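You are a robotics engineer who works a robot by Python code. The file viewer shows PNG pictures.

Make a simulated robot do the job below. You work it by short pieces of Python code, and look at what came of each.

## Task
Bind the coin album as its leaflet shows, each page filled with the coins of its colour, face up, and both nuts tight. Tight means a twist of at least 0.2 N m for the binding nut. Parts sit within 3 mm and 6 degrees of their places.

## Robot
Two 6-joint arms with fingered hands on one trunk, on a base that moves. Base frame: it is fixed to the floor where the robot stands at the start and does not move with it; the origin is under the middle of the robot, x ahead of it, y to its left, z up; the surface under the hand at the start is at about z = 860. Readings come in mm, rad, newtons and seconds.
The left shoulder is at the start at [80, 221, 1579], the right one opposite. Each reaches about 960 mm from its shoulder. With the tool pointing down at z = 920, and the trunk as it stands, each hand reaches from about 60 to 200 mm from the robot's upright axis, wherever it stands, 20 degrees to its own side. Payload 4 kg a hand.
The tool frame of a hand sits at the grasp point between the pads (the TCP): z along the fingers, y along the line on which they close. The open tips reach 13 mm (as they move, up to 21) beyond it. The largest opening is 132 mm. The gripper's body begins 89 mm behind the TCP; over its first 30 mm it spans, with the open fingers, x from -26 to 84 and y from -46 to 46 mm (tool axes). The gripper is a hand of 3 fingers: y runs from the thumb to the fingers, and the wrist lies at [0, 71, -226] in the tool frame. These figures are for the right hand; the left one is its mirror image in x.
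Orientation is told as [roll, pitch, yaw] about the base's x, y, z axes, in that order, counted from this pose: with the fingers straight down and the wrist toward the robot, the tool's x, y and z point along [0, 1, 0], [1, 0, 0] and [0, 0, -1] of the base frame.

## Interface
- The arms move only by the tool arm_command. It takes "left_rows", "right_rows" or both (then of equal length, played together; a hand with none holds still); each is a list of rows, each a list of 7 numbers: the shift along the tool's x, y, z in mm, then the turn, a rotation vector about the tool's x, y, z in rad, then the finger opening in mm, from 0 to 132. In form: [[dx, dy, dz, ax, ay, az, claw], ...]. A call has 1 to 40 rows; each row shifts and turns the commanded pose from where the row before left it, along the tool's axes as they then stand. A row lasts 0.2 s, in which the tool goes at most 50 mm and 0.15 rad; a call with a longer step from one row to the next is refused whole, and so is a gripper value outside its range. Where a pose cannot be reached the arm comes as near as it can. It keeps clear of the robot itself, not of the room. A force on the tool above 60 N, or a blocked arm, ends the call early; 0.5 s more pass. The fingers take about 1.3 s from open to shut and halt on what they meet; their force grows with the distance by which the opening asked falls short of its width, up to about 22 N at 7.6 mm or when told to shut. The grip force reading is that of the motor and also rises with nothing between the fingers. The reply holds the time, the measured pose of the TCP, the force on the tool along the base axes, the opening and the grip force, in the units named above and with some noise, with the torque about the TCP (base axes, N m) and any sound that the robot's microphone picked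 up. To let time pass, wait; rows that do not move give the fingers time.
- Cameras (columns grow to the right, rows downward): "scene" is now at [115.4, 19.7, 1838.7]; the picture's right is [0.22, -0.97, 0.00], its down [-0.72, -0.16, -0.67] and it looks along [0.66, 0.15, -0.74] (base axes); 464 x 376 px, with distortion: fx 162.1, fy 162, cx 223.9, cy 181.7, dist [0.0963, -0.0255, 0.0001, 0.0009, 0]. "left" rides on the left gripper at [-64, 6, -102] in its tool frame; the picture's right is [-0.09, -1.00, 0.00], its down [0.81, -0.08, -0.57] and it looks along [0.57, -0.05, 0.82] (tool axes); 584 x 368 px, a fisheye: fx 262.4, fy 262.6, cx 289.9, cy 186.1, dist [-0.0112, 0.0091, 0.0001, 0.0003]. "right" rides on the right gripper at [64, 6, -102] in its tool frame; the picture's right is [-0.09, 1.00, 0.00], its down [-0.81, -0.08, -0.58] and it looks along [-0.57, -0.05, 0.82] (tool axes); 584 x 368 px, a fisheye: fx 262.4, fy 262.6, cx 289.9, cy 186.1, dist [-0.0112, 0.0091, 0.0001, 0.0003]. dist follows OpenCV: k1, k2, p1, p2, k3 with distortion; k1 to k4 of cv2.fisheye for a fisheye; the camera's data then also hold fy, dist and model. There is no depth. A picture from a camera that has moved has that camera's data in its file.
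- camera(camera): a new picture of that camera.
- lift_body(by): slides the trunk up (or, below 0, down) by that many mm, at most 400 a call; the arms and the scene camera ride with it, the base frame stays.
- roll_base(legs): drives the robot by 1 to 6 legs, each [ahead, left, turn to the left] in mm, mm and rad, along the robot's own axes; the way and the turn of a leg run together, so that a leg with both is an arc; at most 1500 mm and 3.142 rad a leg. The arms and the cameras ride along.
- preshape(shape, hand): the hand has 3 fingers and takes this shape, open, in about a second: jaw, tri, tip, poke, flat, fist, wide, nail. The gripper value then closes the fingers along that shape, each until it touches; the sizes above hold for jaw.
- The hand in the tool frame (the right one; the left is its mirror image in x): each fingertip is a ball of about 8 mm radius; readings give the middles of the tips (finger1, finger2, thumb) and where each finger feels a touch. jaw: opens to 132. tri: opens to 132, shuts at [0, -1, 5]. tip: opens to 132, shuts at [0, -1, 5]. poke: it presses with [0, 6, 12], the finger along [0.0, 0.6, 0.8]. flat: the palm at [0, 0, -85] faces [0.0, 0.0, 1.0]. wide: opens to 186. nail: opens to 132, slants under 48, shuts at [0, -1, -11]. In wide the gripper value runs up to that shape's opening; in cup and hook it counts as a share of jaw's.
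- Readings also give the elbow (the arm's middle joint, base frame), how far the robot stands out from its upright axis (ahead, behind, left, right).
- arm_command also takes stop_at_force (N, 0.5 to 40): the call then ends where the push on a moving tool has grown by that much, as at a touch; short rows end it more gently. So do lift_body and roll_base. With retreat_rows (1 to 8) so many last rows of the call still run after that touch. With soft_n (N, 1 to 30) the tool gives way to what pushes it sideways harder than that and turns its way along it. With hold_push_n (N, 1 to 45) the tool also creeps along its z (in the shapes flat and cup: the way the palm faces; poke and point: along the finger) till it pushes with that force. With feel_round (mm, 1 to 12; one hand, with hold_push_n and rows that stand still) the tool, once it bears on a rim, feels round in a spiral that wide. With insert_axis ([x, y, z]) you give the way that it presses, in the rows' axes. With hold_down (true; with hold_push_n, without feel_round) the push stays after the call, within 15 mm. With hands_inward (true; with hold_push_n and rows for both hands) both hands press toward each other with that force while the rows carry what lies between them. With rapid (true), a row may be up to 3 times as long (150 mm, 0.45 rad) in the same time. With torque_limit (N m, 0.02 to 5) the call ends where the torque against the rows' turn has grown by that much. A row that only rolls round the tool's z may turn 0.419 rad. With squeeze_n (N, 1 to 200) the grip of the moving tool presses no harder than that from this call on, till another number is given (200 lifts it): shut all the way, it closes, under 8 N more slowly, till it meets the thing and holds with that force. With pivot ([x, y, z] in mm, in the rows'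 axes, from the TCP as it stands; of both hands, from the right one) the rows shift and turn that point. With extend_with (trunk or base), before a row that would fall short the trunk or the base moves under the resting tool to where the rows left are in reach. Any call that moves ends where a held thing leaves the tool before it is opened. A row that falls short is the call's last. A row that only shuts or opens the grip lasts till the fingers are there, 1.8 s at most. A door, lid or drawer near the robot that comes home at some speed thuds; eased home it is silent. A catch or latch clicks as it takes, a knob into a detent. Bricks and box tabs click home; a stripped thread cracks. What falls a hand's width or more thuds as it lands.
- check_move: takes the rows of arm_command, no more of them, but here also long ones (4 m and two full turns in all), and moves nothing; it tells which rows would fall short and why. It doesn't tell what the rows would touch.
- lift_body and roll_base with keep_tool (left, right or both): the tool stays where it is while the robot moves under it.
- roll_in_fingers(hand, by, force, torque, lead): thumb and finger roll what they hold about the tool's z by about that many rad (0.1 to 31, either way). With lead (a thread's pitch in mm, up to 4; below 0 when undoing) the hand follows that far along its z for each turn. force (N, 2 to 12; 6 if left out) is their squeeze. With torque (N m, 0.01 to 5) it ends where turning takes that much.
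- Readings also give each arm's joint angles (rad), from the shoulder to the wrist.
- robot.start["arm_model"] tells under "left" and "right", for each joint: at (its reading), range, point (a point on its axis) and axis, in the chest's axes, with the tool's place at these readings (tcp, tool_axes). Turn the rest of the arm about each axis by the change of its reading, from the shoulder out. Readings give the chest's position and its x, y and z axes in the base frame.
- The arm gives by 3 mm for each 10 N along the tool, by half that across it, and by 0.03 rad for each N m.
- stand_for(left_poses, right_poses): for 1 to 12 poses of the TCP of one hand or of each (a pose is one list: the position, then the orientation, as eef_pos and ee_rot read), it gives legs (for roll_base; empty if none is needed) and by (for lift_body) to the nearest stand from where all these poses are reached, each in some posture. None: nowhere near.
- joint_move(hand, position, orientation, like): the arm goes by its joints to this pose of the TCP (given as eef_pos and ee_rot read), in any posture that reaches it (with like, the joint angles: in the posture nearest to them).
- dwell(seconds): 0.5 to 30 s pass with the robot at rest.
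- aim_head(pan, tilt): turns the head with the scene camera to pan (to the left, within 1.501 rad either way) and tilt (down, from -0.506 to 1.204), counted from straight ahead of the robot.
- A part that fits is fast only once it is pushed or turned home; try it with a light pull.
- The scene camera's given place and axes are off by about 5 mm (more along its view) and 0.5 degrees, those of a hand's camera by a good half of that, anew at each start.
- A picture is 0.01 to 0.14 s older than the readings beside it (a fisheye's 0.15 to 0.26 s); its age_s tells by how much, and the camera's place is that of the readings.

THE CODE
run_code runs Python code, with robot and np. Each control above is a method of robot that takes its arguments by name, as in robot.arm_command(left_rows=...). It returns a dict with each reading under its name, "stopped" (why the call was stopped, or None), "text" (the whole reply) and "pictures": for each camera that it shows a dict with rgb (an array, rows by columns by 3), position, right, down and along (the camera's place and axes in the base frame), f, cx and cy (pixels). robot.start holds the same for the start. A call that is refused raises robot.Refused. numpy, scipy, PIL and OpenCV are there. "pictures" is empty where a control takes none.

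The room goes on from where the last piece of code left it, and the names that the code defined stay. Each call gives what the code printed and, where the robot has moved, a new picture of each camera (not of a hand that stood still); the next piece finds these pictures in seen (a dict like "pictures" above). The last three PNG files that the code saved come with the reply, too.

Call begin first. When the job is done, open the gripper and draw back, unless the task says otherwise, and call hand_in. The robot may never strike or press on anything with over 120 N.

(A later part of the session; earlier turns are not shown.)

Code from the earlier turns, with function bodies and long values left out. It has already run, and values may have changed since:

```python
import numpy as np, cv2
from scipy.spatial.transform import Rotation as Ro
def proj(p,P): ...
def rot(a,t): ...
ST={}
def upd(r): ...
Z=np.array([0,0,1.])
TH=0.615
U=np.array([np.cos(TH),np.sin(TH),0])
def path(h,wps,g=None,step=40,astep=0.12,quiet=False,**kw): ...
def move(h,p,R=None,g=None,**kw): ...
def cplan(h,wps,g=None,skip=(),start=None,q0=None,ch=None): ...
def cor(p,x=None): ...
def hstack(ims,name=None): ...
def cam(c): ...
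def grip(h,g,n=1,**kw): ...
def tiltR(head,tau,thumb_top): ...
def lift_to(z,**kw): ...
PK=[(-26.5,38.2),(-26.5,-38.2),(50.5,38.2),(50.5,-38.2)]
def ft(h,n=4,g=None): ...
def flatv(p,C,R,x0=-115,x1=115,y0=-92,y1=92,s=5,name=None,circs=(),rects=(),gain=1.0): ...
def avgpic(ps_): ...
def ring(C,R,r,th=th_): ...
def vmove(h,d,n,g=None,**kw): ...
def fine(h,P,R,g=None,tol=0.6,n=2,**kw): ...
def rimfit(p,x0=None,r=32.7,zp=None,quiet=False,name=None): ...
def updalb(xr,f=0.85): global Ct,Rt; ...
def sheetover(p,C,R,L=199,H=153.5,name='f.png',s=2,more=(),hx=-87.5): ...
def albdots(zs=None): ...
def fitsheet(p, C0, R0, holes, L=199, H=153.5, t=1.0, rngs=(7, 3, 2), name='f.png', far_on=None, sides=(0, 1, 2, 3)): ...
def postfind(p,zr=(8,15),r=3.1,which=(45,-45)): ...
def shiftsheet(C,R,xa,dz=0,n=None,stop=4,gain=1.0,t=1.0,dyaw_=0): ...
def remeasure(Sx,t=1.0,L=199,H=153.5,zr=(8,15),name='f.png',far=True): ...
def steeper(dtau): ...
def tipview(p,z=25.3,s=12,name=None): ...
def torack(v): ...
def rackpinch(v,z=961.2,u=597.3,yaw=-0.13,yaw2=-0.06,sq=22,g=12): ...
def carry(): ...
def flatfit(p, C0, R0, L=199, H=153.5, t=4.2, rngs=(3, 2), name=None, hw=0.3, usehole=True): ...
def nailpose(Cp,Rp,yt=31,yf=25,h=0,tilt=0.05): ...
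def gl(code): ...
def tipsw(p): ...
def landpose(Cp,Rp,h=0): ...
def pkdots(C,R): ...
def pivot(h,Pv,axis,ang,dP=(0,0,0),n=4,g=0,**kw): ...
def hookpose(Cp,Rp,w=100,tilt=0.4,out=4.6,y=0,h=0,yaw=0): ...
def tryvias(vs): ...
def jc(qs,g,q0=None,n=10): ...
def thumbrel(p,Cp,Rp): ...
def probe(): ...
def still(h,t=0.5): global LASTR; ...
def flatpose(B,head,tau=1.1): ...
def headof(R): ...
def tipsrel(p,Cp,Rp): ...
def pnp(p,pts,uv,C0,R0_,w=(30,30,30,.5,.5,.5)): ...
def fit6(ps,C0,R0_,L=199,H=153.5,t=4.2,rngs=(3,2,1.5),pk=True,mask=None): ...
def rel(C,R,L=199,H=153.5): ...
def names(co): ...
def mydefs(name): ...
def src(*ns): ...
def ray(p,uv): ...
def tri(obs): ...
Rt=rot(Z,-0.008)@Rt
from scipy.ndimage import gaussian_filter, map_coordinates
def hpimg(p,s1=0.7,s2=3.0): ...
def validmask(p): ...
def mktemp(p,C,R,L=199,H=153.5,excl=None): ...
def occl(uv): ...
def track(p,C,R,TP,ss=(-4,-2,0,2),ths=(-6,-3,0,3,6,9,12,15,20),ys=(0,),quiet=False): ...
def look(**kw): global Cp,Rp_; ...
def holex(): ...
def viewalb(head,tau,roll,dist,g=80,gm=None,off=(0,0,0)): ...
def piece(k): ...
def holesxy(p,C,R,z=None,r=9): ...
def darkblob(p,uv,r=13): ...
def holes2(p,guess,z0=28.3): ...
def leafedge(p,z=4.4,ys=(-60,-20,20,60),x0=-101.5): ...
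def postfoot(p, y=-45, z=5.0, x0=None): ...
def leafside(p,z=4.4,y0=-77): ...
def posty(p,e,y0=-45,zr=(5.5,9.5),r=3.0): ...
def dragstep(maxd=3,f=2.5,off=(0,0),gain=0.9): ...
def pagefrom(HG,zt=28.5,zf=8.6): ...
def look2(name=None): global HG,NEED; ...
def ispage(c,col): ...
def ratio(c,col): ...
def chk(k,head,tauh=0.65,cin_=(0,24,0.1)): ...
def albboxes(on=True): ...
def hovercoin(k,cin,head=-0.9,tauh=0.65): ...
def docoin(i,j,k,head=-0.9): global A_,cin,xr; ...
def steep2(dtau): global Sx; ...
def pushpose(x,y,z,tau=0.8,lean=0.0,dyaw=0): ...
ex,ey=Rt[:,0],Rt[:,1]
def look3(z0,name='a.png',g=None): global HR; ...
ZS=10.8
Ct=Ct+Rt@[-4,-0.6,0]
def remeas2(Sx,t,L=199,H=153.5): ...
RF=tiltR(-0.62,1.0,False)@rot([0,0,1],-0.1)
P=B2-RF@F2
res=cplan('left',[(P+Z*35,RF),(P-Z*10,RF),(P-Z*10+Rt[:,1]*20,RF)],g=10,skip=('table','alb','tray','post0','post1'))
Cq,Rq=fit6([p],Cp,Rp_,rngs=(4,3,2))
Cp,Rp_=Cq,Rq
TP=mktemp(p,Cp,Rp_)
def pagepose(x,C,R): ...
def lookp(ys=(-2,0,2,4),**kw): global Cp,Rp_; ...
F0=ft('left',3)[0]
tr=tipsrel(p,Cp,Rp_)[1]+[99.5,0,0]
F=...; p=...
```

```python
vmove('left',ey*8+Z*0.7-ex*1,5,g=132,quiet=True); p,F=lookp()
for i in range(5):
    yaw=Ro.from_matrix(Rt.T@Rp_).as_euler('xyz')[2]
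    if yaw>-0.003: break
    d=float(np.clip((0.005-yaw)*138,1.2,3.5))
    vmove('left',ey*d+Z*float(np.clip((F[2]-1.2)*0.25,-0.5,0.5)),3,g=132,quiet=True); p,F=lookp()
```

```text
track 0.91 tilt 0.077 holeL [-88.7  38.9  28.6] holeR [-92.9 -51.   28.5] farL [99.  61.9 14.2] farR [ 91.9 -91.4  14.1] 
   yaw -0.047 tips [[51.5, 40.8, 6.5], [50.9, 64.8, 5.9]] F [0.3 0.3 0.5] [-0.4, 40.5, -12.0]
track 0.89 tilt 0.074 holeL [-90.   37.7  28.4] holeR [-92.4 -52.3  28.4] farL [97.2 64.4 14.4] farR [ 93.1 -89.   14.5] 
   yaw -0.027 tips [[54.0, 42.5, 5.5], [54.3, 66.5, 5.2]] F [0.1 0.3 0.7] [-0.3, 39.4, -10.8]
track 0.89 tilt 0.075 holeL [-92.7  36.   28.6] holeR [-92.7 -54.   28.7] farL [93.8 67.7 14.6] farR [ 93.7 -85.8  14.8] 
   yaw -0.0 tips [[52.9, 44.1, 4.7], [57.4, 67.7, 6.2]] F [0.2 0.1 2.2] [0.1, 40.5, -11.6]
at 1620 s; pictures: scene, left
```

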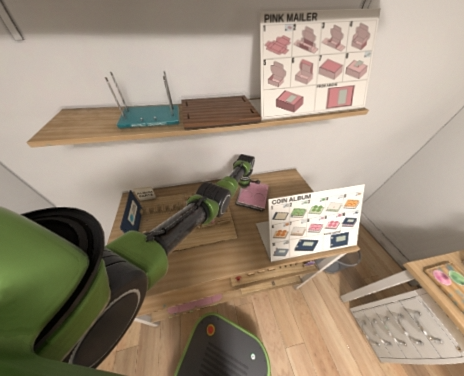

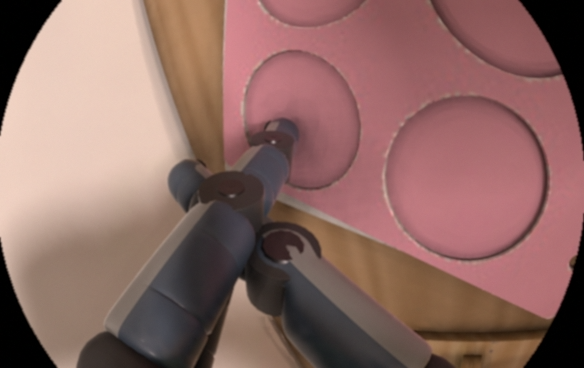

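```python
vmove('left',Z*14-ey*1,4,g=132,quiet=True); vmove('left',Z*25,2,g=132,quiet=True); print(ST['left_fingertips'])
F1=np.array([-12.2,7.8,14.2]); F2=np.array([12.2,7.8,13.8])
RF=tiltR(-0.8,0.85,False)@rot([0,0,1],0.3)
B1=Cp+Rp_@np.r_[np.array(PK[1])+[4,17],5+12]; P=B1-RF@F1
res=cplan('left',[(P+Z*25,RF),(P-Z*12,RF)],g=10,skip=('table','alb','tray','post0','post1')); print(res); assert res['clear'][0]>20 and res['err']<1
path('left',[(P+Z*25,RF),(P,RF)],g=132,quiet=True,step=15); fine('left',P,RF,g=132)
upd(robot.dwell(seconds=0.5)); p=avgpic([cam('left') for _ in range(3)]); print(ST['left_fingertips'])
hstack([flatv(p,Ct+Z*z,Rt,-120,-65,-90,90,s=5,circs=[(-87.5,45,3),(-87.5,-45,3)],rects=[rc],gain=1.5) for z,rc in ((0,(208,162)),(ZS,(199,153.5)),(28.5,(199,153.5)))],'b.png');
```

```text
[[-11.5, 3.4, 13.2], [12.2, 8.0, 13.3], [0.1, 40.5, -11.6]]
{'err': np.float64(0.0), 'margin': np.float64(0.2), 'clear': (46.7, 'leaf13', 29), 'q': array([-0.2 ,  0.57,  0.  ,  1.19, -0.19, -1.71, -0.26]), 'jump': np.float64(0.17)}
[[-11.5, 3.4, 13.2], [12.2, 8.0, 13.3], [0.1, 40.5, -11.6]]
at 1626 s; pictures: scene, left, b.png
```

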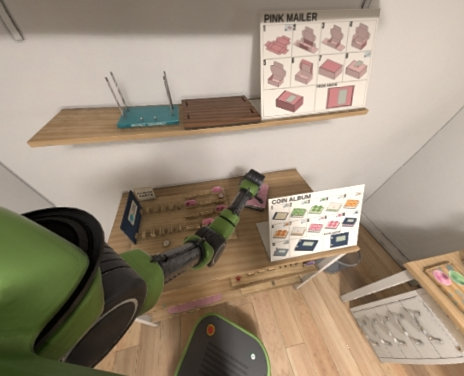

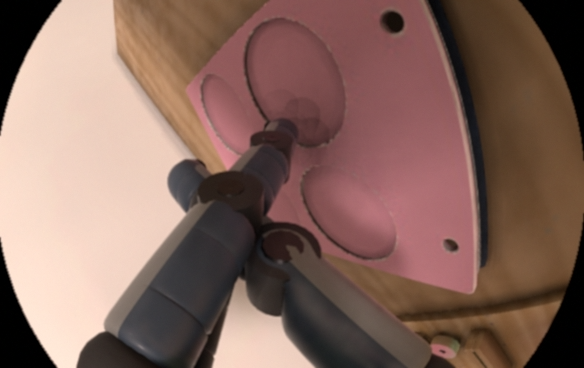

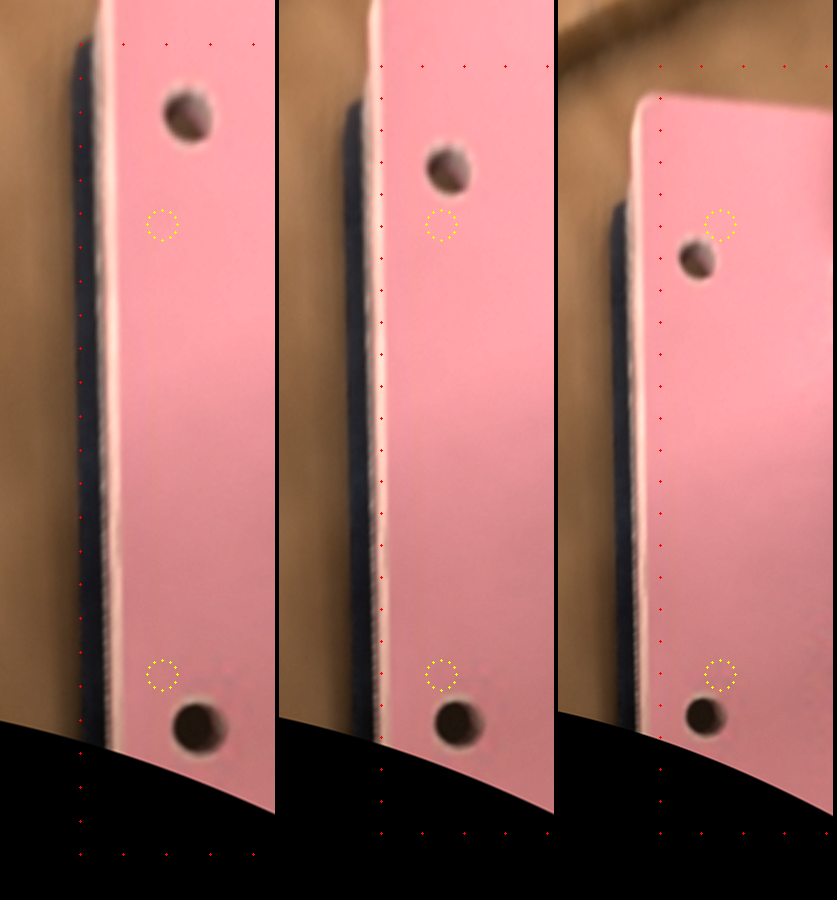

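```python
P0=P.copy(); Rv=tiltR(-0.72,0.8,False); Pv=Cp+Rp_@[-100,-5,22]-Rv@np.array([0,6,14])
print(cplan('left',[(Pv,Rv)],g=10,skip=('table','alb','tray','post0','post1')))
move('left',Pv,Rv,g=132,quiet=True,step=12,astep=0.06)
upd(robot.dwell(seconds=0.5)); p=avgpic([cam('left') for _ in range(3)]); print(Rt.T@(np.array(cor(p)['position'])-Ct))
hstack([flatv(p,Ct+Z*z,Rt,-120,-65,-90,90,s=5,circs=[(-87.5,45,3),(-87.5,-45,3)],rects=[rc],gain=1.3) for z,rc in ((0,(208,162)),(ZS,(199,153.5)),(29.5,(199,153.5)))],'b.png');
```

```text
{'err': np.float64(0.0), 'margin': np.float64(0.13), 'clear': (33.6, 'leaf13', 13), 'q': array([-0.22,  0.33,  0.  ,  1.62, -0.01, -1.88,  0.09]), 'jump': np.float64(0.13)}
[-191.41  -58.46  127.29]
at 1629 s; pictures: scene, left, b.png
```

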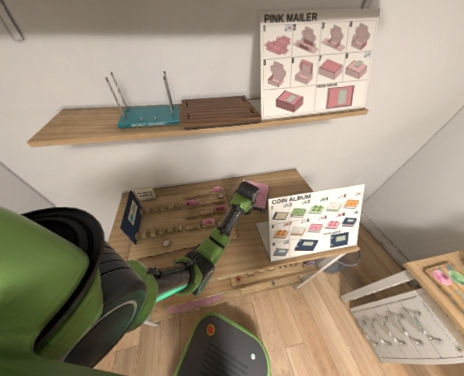

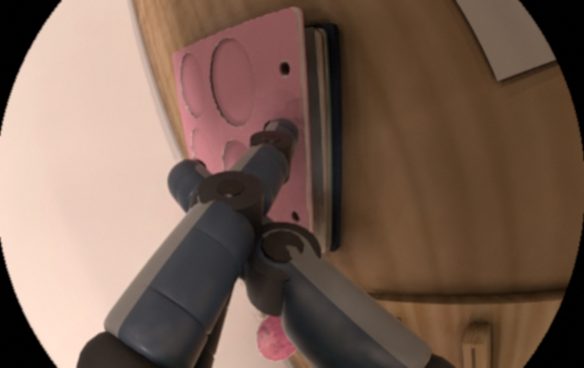

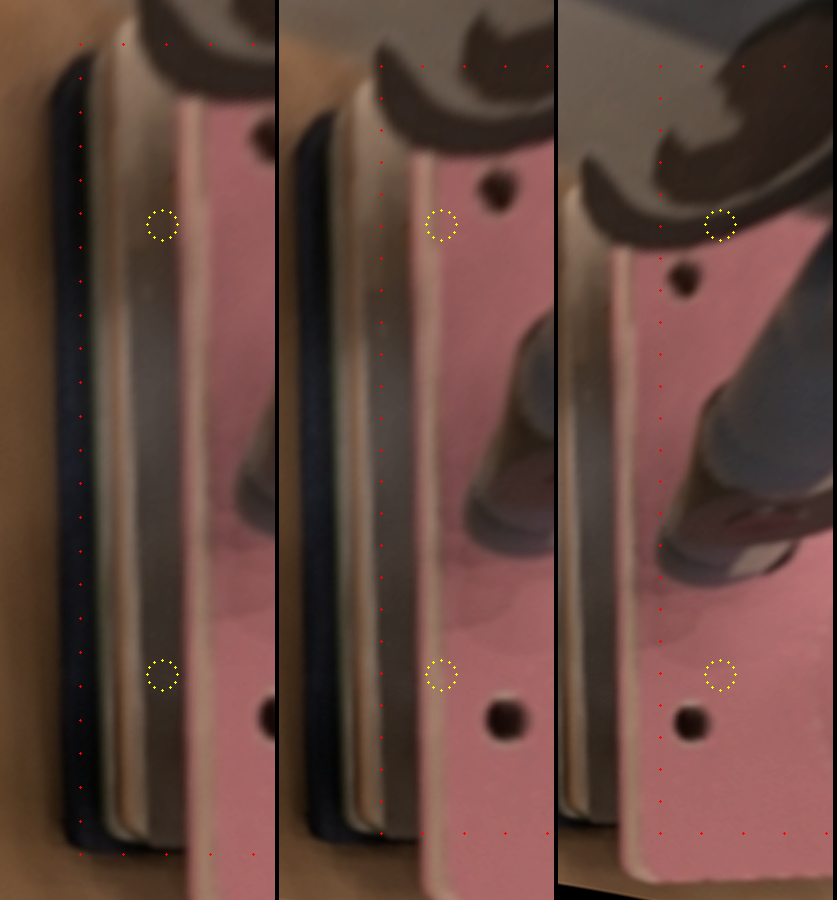

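```python
Rt0,Ct0=Rt.copy(),Ct.copy()
HW=[Ct+Rt@[-93.1,35.7,28],Ct+Rt@[-91.9,-54.3,28]]
Ct=Ct+Rt@[-0.6,3.0,0]; Rt=rot(Z,0.0215)@Rt; albboxes(); ex,ey=Rt[:,0],Rt[:,1]
HG=[(Rt.T@(h-Ct))[:2] for h in HW]; print(HG); Cp,Rp_=pagefrom(HG,28.8,14.7)
dr=np.array([0.39,0.92]); B1=Cp+Rp_@np.r_[np.array(PK[1])+dr*17,5+6]; P=B1-RF@np.array(ST['left_fingertips'][0])
move('left',P+Z*12,RF,g=132,quiet=True,step=12,astep=0.06); move('left',P,RF,g=132,quiet=True,step=4); fine('left',P,RF,g=132)
def coveredge(p,ys=(-35,-5,25,55),x0=-105):
    out=[]
    for y in ys:
        xs=np.arange(x0-6,x0+5,0.1); P=Ct+np.array([[x,yy,-4.8] for yy in np.arange(y-6,y+6.1,2) for x in xs])@Rt.T
        uv=proj(cor(p),P); g=map_coordinates(p['rgb'][...,0].astype(float),uv.T[::-1],order=1).reshape(-1,len(xs)).mean(0)
        out.append(xs[np.gradient(gaussian_filter(g,3)).argmin()])
    return np.round(out,1)
def look4(z0=28.5,name='a.png'):
    global HG,Cp,Rp_
    p=still('left'); F=Rt.T@(np.array(LASTR['left_mean force'])-F0); Hs,H9=holes2(p,HG,z0); HG=H9[:,:2]; Cp,Rp_=pagefrom(HG,H9[0,2],14.7)
    print('holes',np.round(HG,1).tolist(),'z90',round(H9[0,2],1),'edge',coveredge(p),'F',np.round(F,1),'tip',np.round(tipsrel(p,Cp,Rp_)[0]+[99.5,0,0],1),ST['left_fingertips'][0])
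    if name: hstack([flatv(p,Ct+Z*z,Rt,-120,-65,-90,90,s=5,circs=[(-87.5,45,3),(-87.5,-45,3)],rects=[rc],gain=1.3) for z,rc in ((-4.8,(208,162)),(z0,(199,153.5)))],name)
    return p,F
F0=ft('left',3)[0]; p,F=look4()
vmove('left',-Z*3,3,g=132,quiet=True); p,F=look4()
for i in range(6):
    if F[2]>0.9: break
    vmove('left',-Z*1.0,2,g=132,quiet=True); p,F=look4()
```

```text
[array([-91.78,  34.68]), array([-92.51, -55.32])]
holes [[-92.5, 34.6], [-92.6, -55.4]] z90 29.7 edge [-104.1 -103.9 -103.8 -103.9] F [0.  0.1 0.2] tip [-20.3 -24.4  11.3] [-11.5, 3.4, 13.2]
holes [[-93.4, 33.7], [-93.6, -56.3]] z90 29.4 edge [-105.  -104.8 -104.7 -104.6] F [ 0.5 -0.1 -0.1] tip [-19.6 -24.3   8.5] [-11.5, 3.4, 13.2]
holes [[-92.6, 33.9], [-92.9, -56.1]] z90 28.6 edge [-104.4 -104.1 -104.1 -104. ] F [0.  0.1 0.3] tip [-19.8 -24.    7.2] [-11.5, 3.4, 13.2]
holes [[-92.1, 34.5], [-92.4, -55.5]] z90 29.3 edge [-103.6 -103.5 -103.4 -103.3] F [0.2 0.1 0.2] tip [-19.  -23.5   6.4] [-11.5, 3.4, 13.2]
holes [[-93.2, 34.6], [-93.4, -55.4]] z90 28.7 edge [-104.4 -104.3 -104.2 -104.1] F [ 0.6 -0.2  0.9] tip [-17.2 -25.5   7.1] [-11.5, 5.9, 13.5]
holes [[-96.2, 35.1], [-95.6, -54.9]] z90 29.2 edge [-102.2 -102.3 -101.7 -101.6] F [ 0.5 -0.1  0.3] tip [-14.8 -29.3   5.8] [-12.2, 7.8, 14.1]
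holes [[-96.3, 36.5], [-96.4, -53.5]] z90 30.6 edge [-102.4 -102.2 -101.9 -101.7] F [ 0.9 -1.   1.5] tip [-12.9 -29.3   5.7] [-12.2, 7.8, 14.1]
at 1643 s; pictures: scene, left, a.png
```

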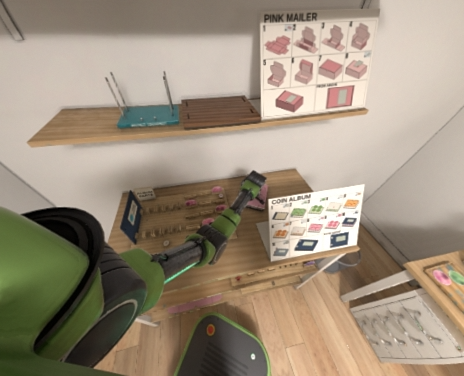

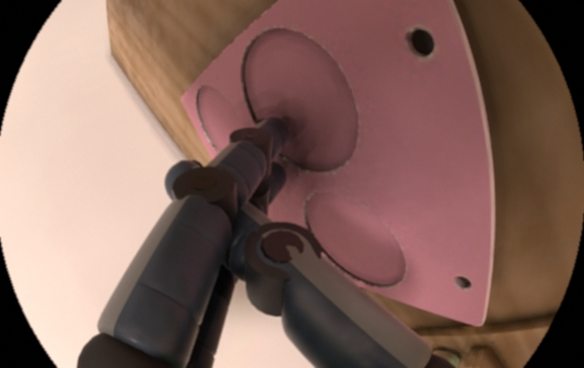

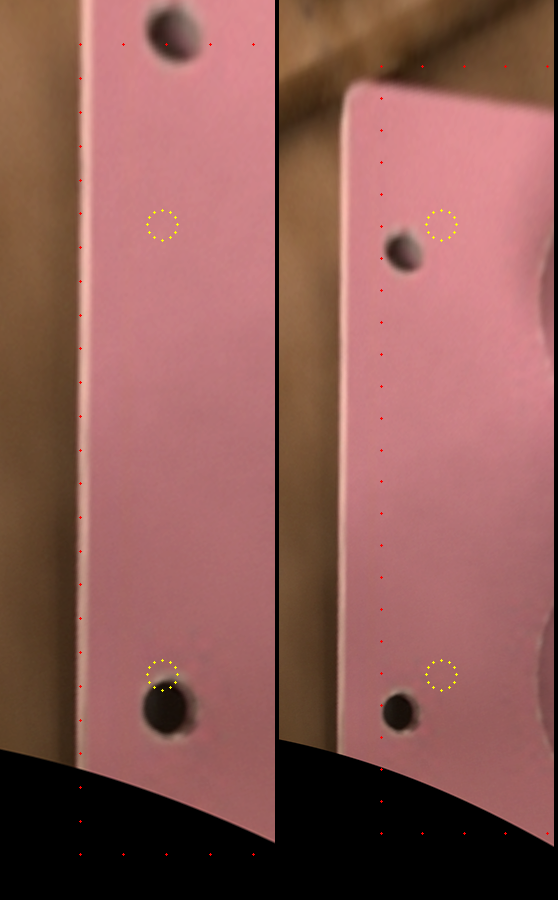

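```python
def pushstep(maxd=3,f=1.0,tgt=(-87.5,0)):
    F=Rt.T@(np.array(LASTR['left_mean force'])-F0); d=np.array(tgt)-HG.mean(0); n=np.linalg.norm(d); d=d*min(1,maxd/n)
    dz=float(np.clip((F[2]-f)*0.3,-0.5,0.7))-0.07*d[0]*0
    vmove('left',Rt@np.array([d[0],d[1],dz]),3,g=132,quiet=True); return look4()
vmove('left',Rt@np.array([4.9,9.9,-0.1]),5,g=132,quiet=True); p,F=look4()
for i in range(2): p,F=pushstep(3)
```

```text
holes [[-97.1, 39.8], [-97.4, -50.2]] z90 30.5 edge [-106.2 -106.2 -106.1 -106.2] F [ 0.1 -0.   0.5] tip [ -6.7 -22.3   5.6] [-12.2, 7.8, 14.1]
holes [[-97.8, 41.7], [-97.7, -48.3]] z90 29.6 edge [-108.9 -108.8 -108.8 -108.7] F [ 0.7 -0.3  0.2] tip [ -3.2 -24.    5.1] [-12.2, 7.8, 14.1]
holes [[-99.7, 43.1], [-98.7, -46.9]] z90 30.0 edge [-108.3 -109.7 -109.2 -100.9] F [ 0.6 -1.3  2.9] tip [ -0.6 -26.    5.9] [-12.2, 7.8, 14.1]
at 1648 s; pictures: scene, left, a.png
```

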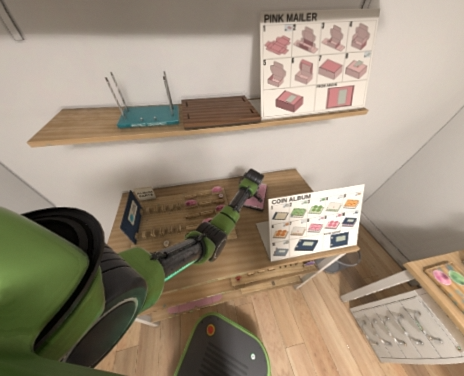

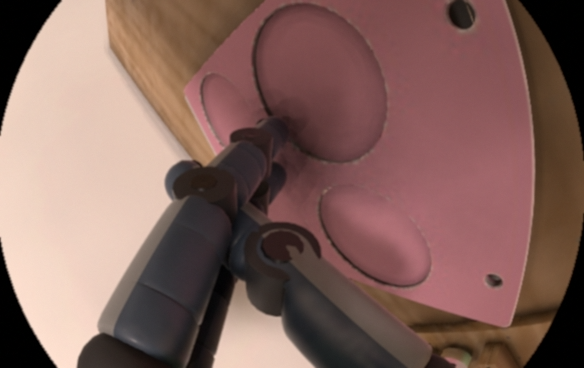

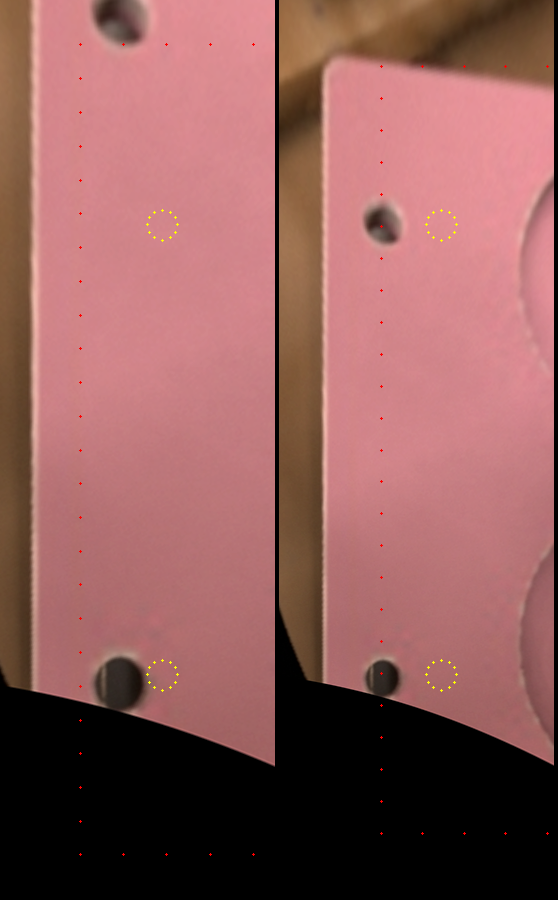

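```python
vmove('left',Z*12-ex*1,4,g=132,quiet=True); vmove('left',Z*60-ex*30,3,g=132,quiet=True)
r=robot.preshape(shape='jaw',hand='left'); upd(r); upd(robot.dwell(seconds=0.5)); grip('left',0,2,squeeze_n=15,quiet=True); print(ST['left_fingertips'])
hd=np.arctan2(Rt[1,0],Rt[0,0])-TH; FB=np.array(ST['left_fingertips'])[:2].mean(0)
P,R=pushpose(-111-8-12,-1.5,28.5,0.7,-0.08)
res=cplan('left',[(P+Z*45,R),(P,R)],g=2,skip=('alb','table','post0','post1')); print(res); assert res['clear'][0]>20
path('left',[(P+Z*45,R)],g=0,quiet=True); move('left',P,R,g=0,step=10,quiet=True,stop_at_force=4); print(fine('left',P,R,0))
F0=ft('left',2)[0]; HR=np.array([-98.7,-46.9]); p,F=look3(30.0)
```

```text
[[-11.7, 4.4, 3.9], [12.0, 3.8, 3.9], [0.1, -0.9, 2.4]]
{'err': np.float64(0.0), 'margin': np.float64(0.07), 'clear': (35.4, 'leaf10', 9), 'q': array([-0.24,  0.2 ,  0.  ,  1.68,  0.02, -1.69,  0.36]), 'jump': np.float64(0.14)}
[-0.78  1.15  1.59]
holeR [-99.4 -46. ] F [-0.  -0.6 -0.1] tips [[-131.3, -14.8, 29.2], [-131.6, 8.8, 26.7]] [[-11.1, 0.3, 17.6], [16.4, 10.2, 22.3], None]
at 1664 s; pictures: scene, left, a.png
```

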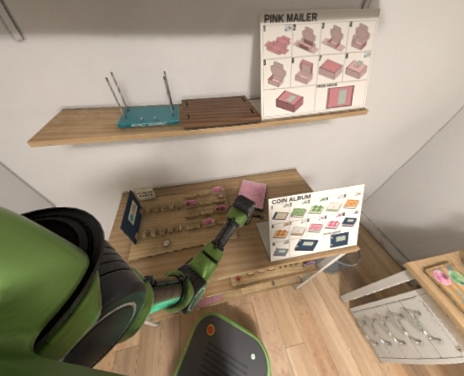

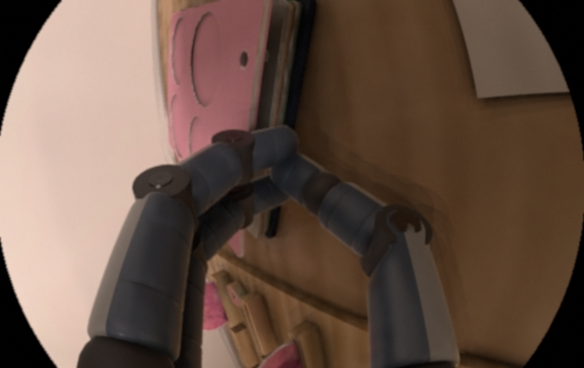

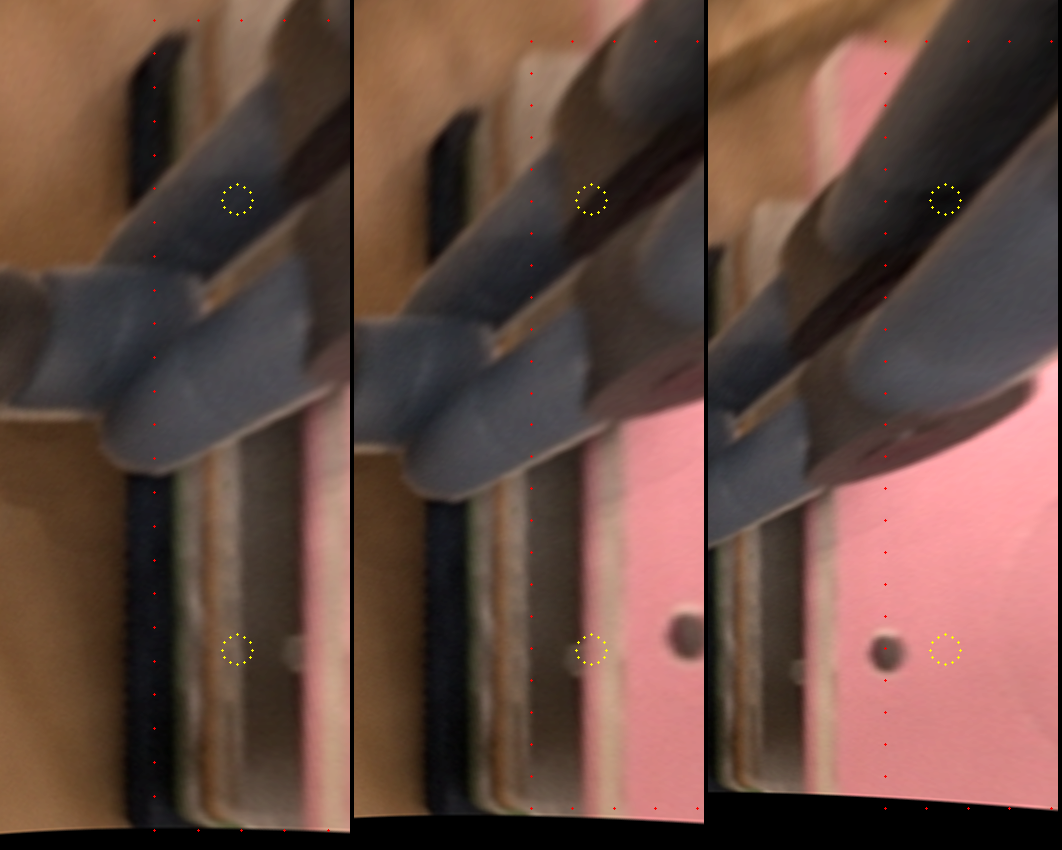

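```python
r=vmove('left',ex*11.5+ey*1.8,5,g=0,stop_at_force=2.5,quiet=True); print(r['stopped']); p,F=look3(30.0)
r=vmove('left',ex*4-ey*0.5-Z*0.3,3,g=0,stop_at_force=2.5,quiet=True); print(r['stopped']); HR=HR+[3,0]; p,F=look3(29.8)
for i in range(6):
    h0=HR.copy(); r=vmove('left',ex*1.5-ey*0.1,2,g=0,stop_at_force=2.5,quiet=True); HR=HR+[1.5,0]; p,F=look3(29.5)
    if r['stopped'] or abs(F[0])>1.3 or np.linalg.norm(HR-h0-[1.5,0])>4 or HR[0]>-88.5: break
```

```text
None
holeR [-99.  -44.3] F [ 0.1 -0.2  0.3] tips [[-119.0, -11.0, 27.8], [-119.3, 12.5, 25.3]] [[-11.1, 0.3, 17.6], [16.4, 10.2, 22.3], None]
None
holeR [-97.5 -45.7] F [ 0.3 -0.4  0.2] tips [[-123.6, -15.4, 24.8], [-122.7, 9.1, 22.6]] [[-11.1, 0.3, 17.6], [16.4, 10.2, 22.3], None]
holeR [-98.3 -45.3] F [ 0.2 -0.3  0.2] tips [[-116.4, -12.9, 24.7], [-117.6, 10.3, 21.5]] [[-11.1, 0.3, 17.6], [16.4, 10.2, 22.3], None]
holeR [-96.6 -45.1] F [-0.2 -0.4  0. ] tips [[-115.8, -13.3, 24.7], [-115.9, 9.9, 21.0]] [[-11.1, 0.3, 17.6], [16.4, 10.2, 22.3], None]
holeR [-95.5 -45.9] F [-0.6  0.2  0.1] tips [[-119.6, -14.0, 23.5], [-118.9, 8.9, 20.0]] [[-11.1, 0.3, 17.6], [16.4, 10.2, 22.3], None]
holeR [-94.6 -46.2] F [ 0.  -0.1  0.3] tips [[-115.3, -15.0, 23.8], [-115.8, 9.2, 20.9]] [[-11.1, 0.3, 17.6], [16.4, 10.2, 22.3], None]
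holeR [-91. -45.] F [-0.  -0.3  0.4] tips [[-110.8, -13.9, 25.3], [-111.6, 9.6, 23.2]] [[-11.1, 0.3, 17.6], [16.4, 10.2, 22.3], None]
holeR [-92.9 -46.7] F [-0.1 -0.3  0.2] tips [[-112.6, -13.6, 24.1], [-112.0, 8.7, 21.1]] [[-11.1, 0.3, 17.6], [16.4, 10.2, 22.3], None]
at 1683 s; pictures: scene, left, a.png
```

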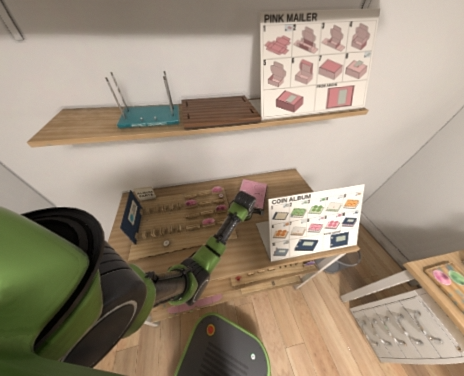

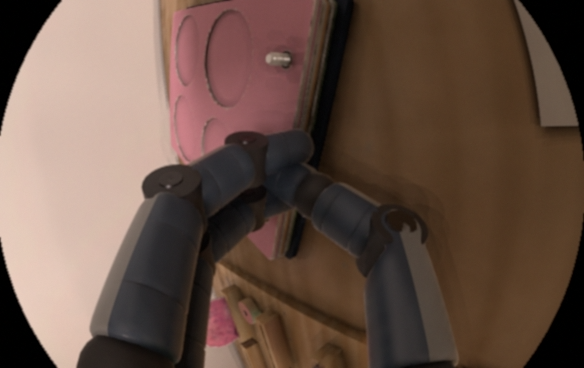

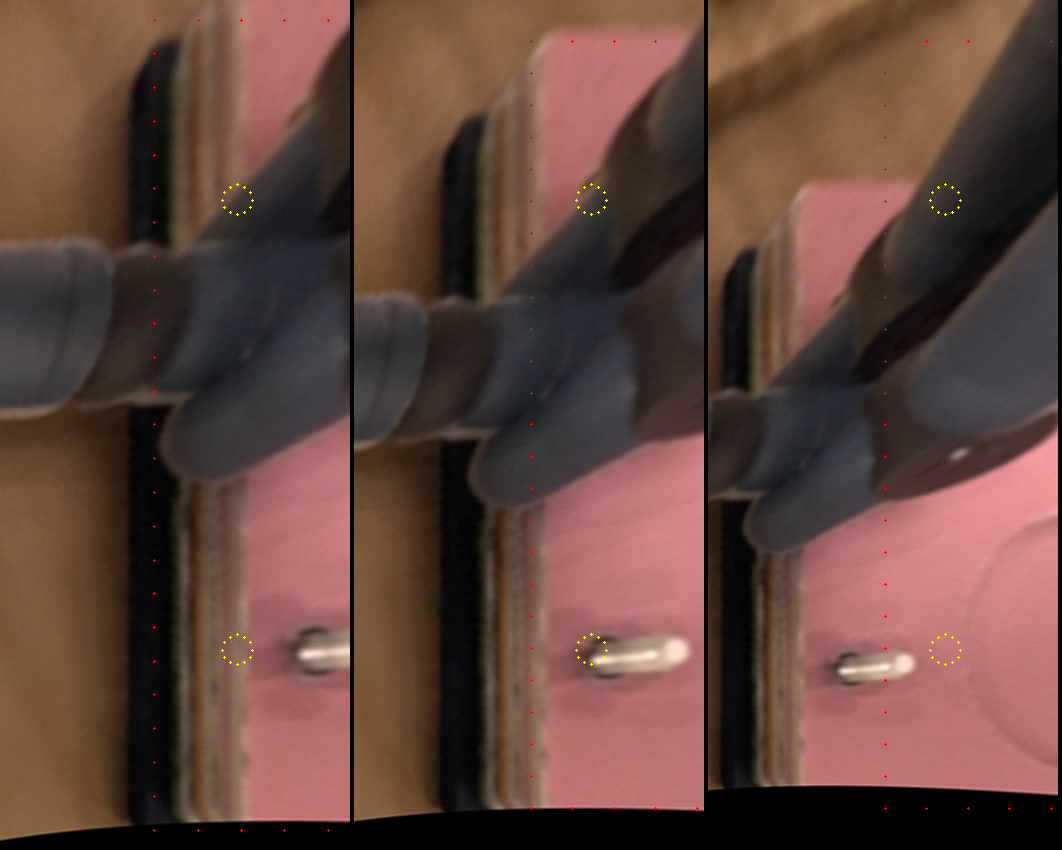

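```python
vmove('left',-ex*10+Z*10,2,g=0,quiet=True); vmove('left',Z*60,3,g=40,quiet=True)
ZS=15.0; ZP=864.8+ZS; PCOL='p'; FILLED=set(); albboxes()
pa=viewalb(-0.8,0.75,-0.9,205)
for q in ((-60,0),(10,0),(90,0),(50,-38),(-26,38),(-130,0),(0,-100),(120,0),(0,100)):
    uv=proj(cor(pa),(Ct+Rt@[q[0],q[1],ZS])[None])[0].round().astype(int); c=pa['rgb'][uv[1]-1:uv[1]+2,uv[0]-1:uv[0]+2].reshape(-1,3).mean(0); print(q,c.round(),round(c[0]/c[1],2),round(c[2]/c[1],2))
xr,Cs,Rk_,pts=rimfit(pa,name='a.png')
hstack([flatv(pa,Ct+Z*ZS,Rt,-115,115,-87.5,87.5,s=4,rects=[(199,153.5)],circs=[(x_,y_,32.7) for x_,y_ in PK],gain=1.1),tipview(pa)],'f.png');
```

```text
(-60, 0) [133.  82.  83.] 1.62 1.01
(10, 0) [168. 106. 109.] 1.59 1.03
(90, 0) [218. 139. 146.] 1.57 1.05
(50, -38) [175. 111. 114.] 1.58 1.04
(-26, 38) [175. 110. 114.] 1.59 1.03
(-130, 0) [100.  73.  51.] 1.37 0.69
(0, -100) [113.  82.  57.] 1.38 0.7
(120, 0) [165. 122.  87.] 1.35 0.71
(0, 100) [104.  75.  52.] 1.39 0.69
rims [-1.33 -2.38 -1.4   2.99 -4.74 -3.71] [45 40 23 35] [29  0 24 27] 0.65
at 1689 s; pictures: scene, left, a.png, f.png
```

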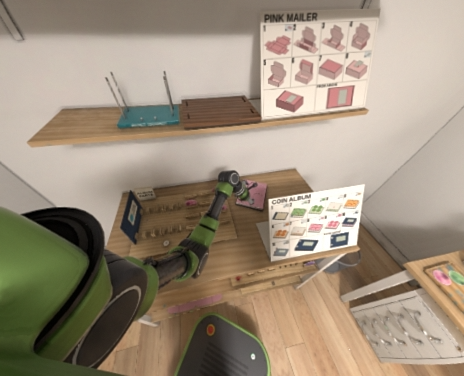

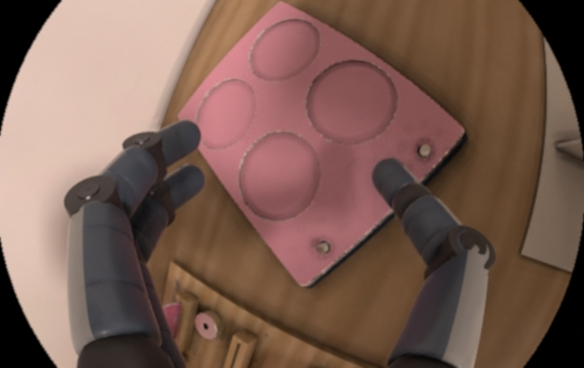

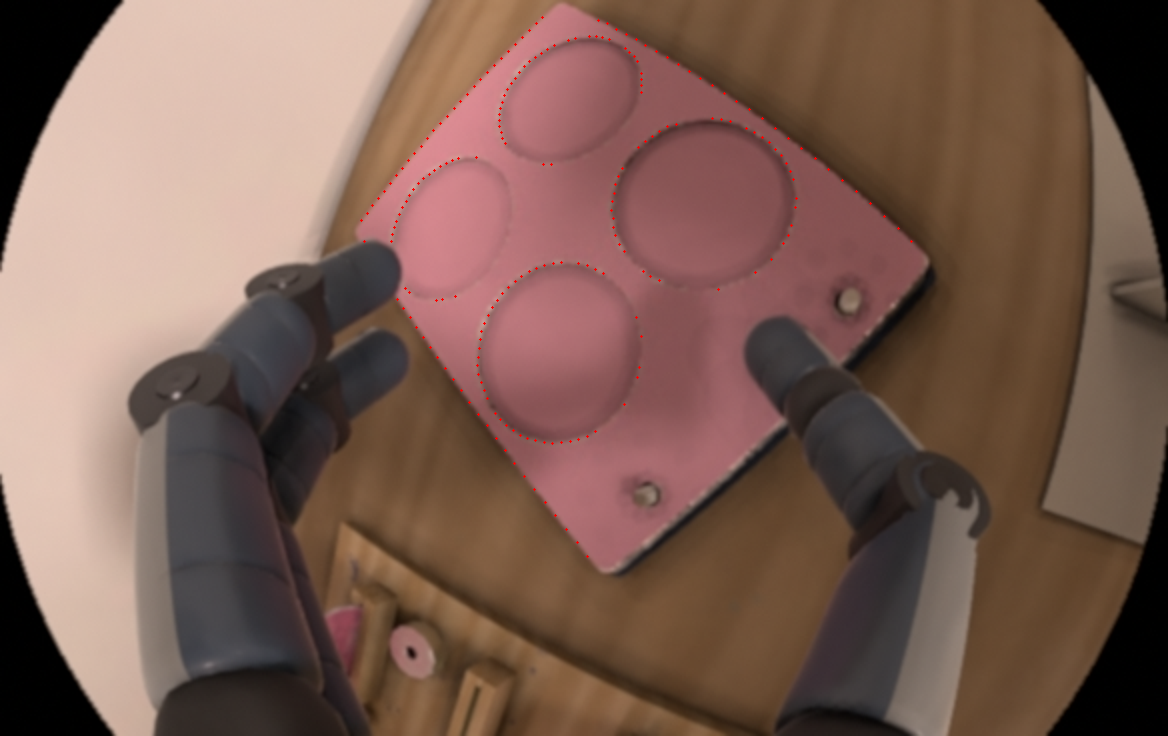

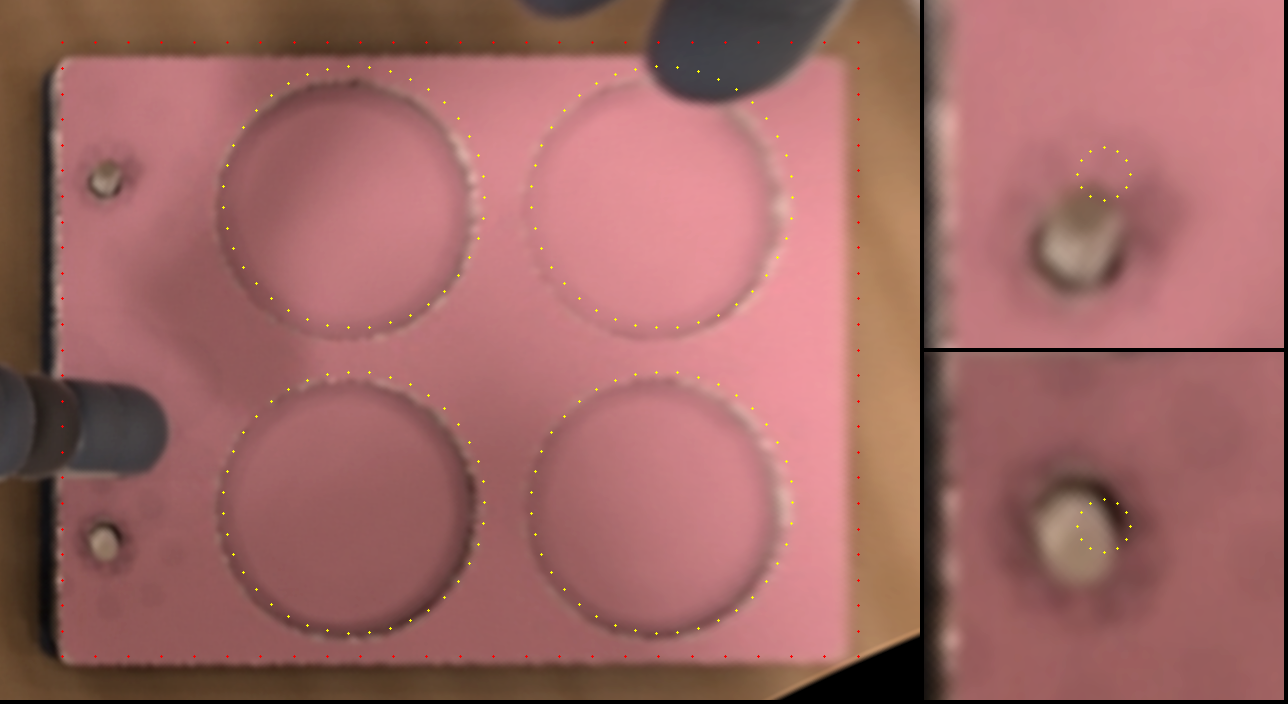

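```python
updalb(xr,1.0); ZP=864.8+14.4; albboxes()
vmove('left',Z*30,2,g=18,quiet=True)
docoin(1,2,2)
```

```text
album [ 769.4  -522.34  864.8 ] 1.085
pick 1 2 0.39 0.43 (32.8, 'hold11', 1)
transit (35.7, 'c12t', 1) 1
t=1697.1 left T=[ 680.6 -308.7  981.7] rpy=[0.1, 0.001, -3.132] F=[ 0.4 -0.6 -0.4] w=18.1 gf=0.0 
coin [-1.24 25.02] 0.004 0.09 ends 83.5 205.75 res [ 0.17 -0.31] 112
   predicted [-1.2  -0.45 25.34]
t=1702.1 left T=[ 680.4 -308.3  928.3] rpy=[0.098, -0.001, -3.13] F=[-0.6 -0.3  0.1] w=0.0 gf=14.8  left_touch=[[-11.0, 1.1, 5.1], [11.7, 1.1, 4.9], [0.0, 0.5, 2.6]]
coin [-1.24 25.02] 0.071 -0.35 ends 91.25 207.5 res [-8.93 -1.7 ] 108
y from tips [np.float64(-0.1749999999999995), np.float64(-0.1749999999999995), np.float64(-0.1749999999999995)]
place 0.42 0.52 (60.1, 'post0', 8)
transit (40.0, 'alb', 45) 1
t=1710.0 left T=[ 824.9 -501.7  961.4] rpy=[-0.004, -0.923, -0.897] F=[ 0.4 -0.4  0.4] w=0.0 gf=15.4  left_touch=[[-10.9, 1.1, 5.3], [11.5, 1.3, 4.6], [-0.4, -0.8, 4.8]]
fwd -1.4 left -2.3 h 7.1 tilt 0.73 phi 0.088 [ 0.78  0.41 -0.47 12.74] 98 [-0.09, -0.18, -0.14]
fwd -1.3 left -1.4 h 2.9 tilt 0.73 phi 0.088 [ 0.99  0.8  -0.49  4.13] 97 [0.32, -0.15, -0.03]
fwd -1.1 left -0.1 h 0.7 tilt 0.73 phi 0.087 [ 1.54  1.51 -0.68 10.01] 86 [-0.17, -0.24, 0.13]
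fwd -1.4 left 0.3 h -0.1 tilt 0.73 phi 0.082 [ 0.3   0.8   0.59 11.71] 88 [-0.21, -0.12, 0.46]
withdraw None [0.5, -0.2, 0.3]
rims [ 1.15  1.29 -0.9   7.16  1.18 -1.4 ] [53 14 20] [28  4 26  0] 0.86
at 1721 s; pictures: scene, left, hover.png, land.png, done.png
```

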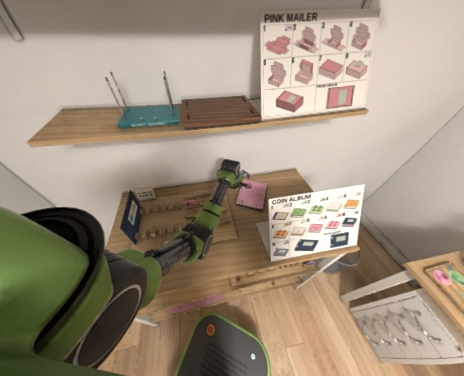

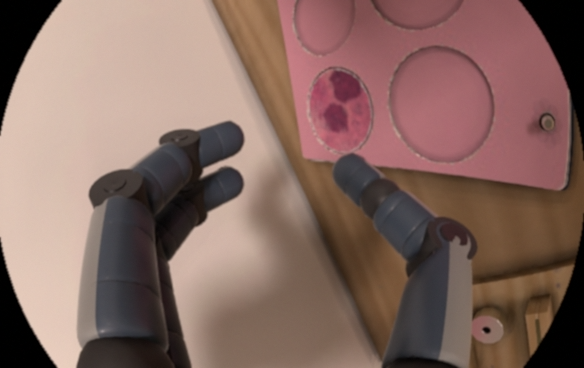

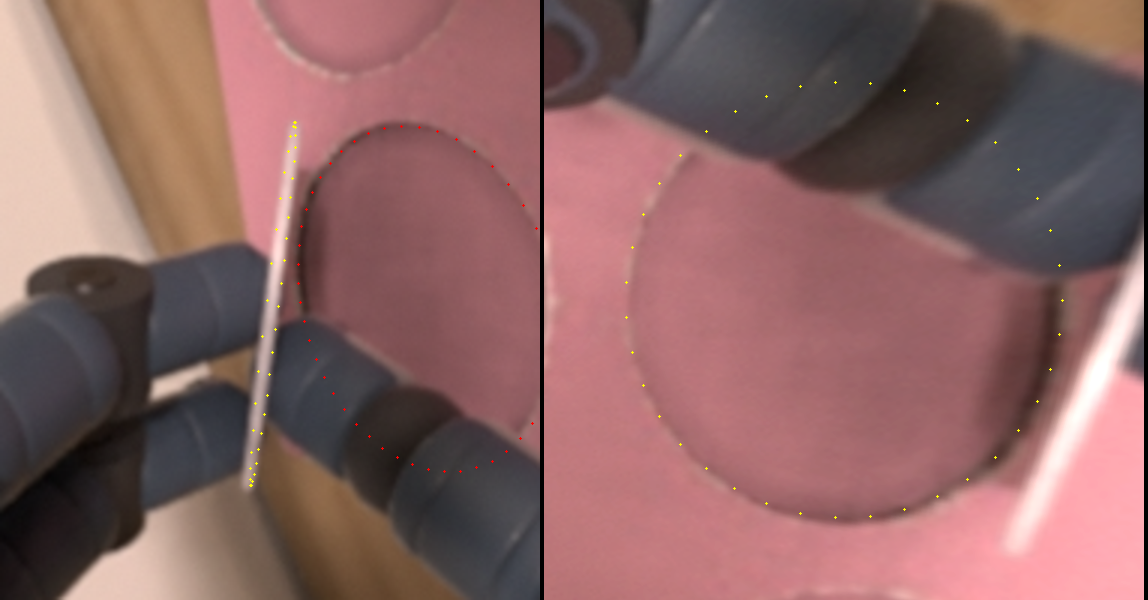

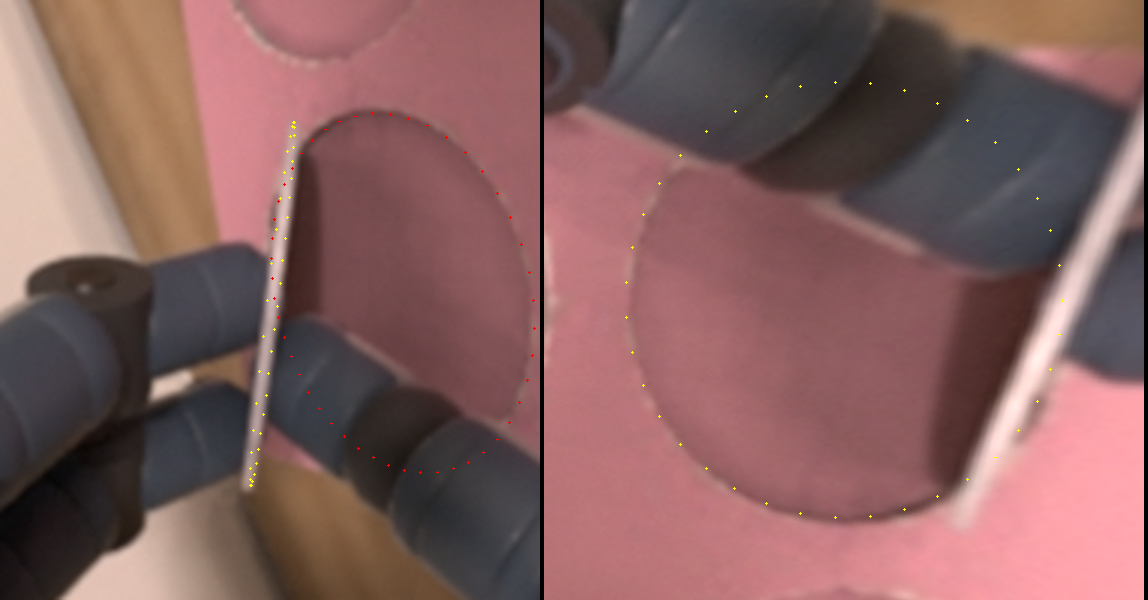

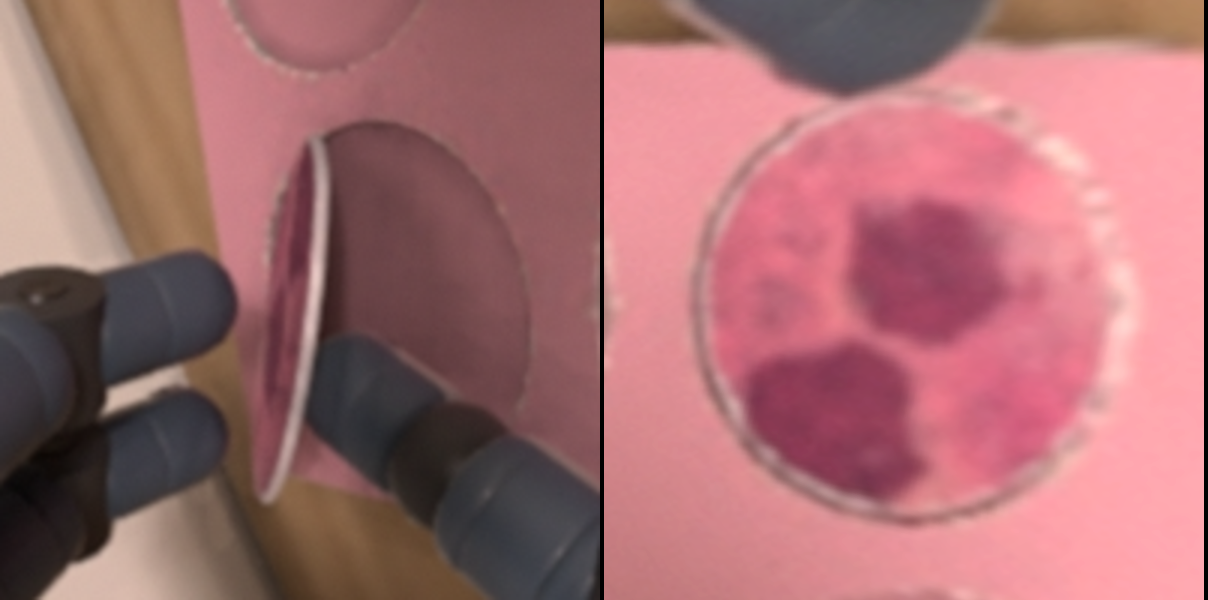

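```python
updalb(xr,0.5); albboxes()
docoin(3,2,3)
```

```text
album [ 770.22 -522.04  864.8 ] 1.087
pick 3 2 0.32 0.35 (32.6, 'hold31', 1)
transit (29.9, 'c32t', 2) 1
t=1725.5 left T=[ 815.9 -306.3  982. ] rpy=[0.097, -0.002, -3.131] F=[-0.3  0.1 -0.5] w=17.0 gf=0.1 
coin [-1.55 24.74] 0.003 -2.81 ends 83.75 206.75 res [-0.04 -0.89] 112
   predicted [-2.97 -3.29 25.85]
coin [-0.01 22.16] 0.004 -0.36 ends 87.75 211.5 res [-0.33 -0.32] 114
   predicted [-1.49 -0.41 22.74]
t=1731.9 left T=[ 815.7 -303.9  924.8] rpy=[0.102, -0.002, -3.13] F=[-0.5 -0.6 -0.2] w=0.1 gf=14.2  left_touch=[[-11.8, 1.3, 5.0], [11.8, 1.3, 4.4], [0.4, 0.1, 3.4]]
coin [-0.01 22.16] 0.077 -0.85 ends 88.5 213.0 res [-0.66 -1.53] 101
y from tips [np.float64(-0.5499999999999999), np.float64(-0.5499999999999999), np.float64(-0.5499999999999999)]
place 0.48 0.58 (65.9, 'post0', 18)
transit (40.4, 'alb', 45) 1
t=1739.6 left T=[ 791.8 -572.5  956.7] rpy=[0.005, -0.923, -0.902] F=[0.1 0.  0.3] w=0.1 gf=14.9  left_touch=[[-10.8, 1.7, 5.1], [12.4, 1.1, 4.1], [-0.3, -0.4, 4.4]]
fwd -1.7 left -1.9 h 9.1 tilt 0.74 phi 0.091 [-0.46  0.39 -0.02 -3.68] 97 [0.04, -0.26, 0.2]
fwd -0.7 left 0.1 h 2.4 tilt 0.74 phi 0.091 [-0.53  0.95 -1.16 -1.34] 86 [-0.27, 0.12, -0.33]
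fwd -0.9 left 0.1 h 0.8 tilt 0.74 phi 0.087 [ 0.23  0.79  0.1  -0.52] 88 [-0.22, 0.07, 0.07]
fwd -1.1 left 0.1 h 0.6 tilt 0.72 phi 0.078 [-0.37  0.43 -0.12 -1.25] 82 [-0.47, 0.14, 0.16]
fwd -1.3 left 0.1 h 0.1 tilt 0.72 phi 0.070 [ 0.59  0.23 -0.39 -1.65] 85 [-0.59, -0.29, 0.96]
withdraw None [0.0, 0.1, 0.2]
rims [-1.28  1.71  1.46 -3.11 -9.53 -3.36] [11 49] [30 19 21 28] 0.52
at 1751 s; pictures: scene, left, hover.png, land.png, done.png
```

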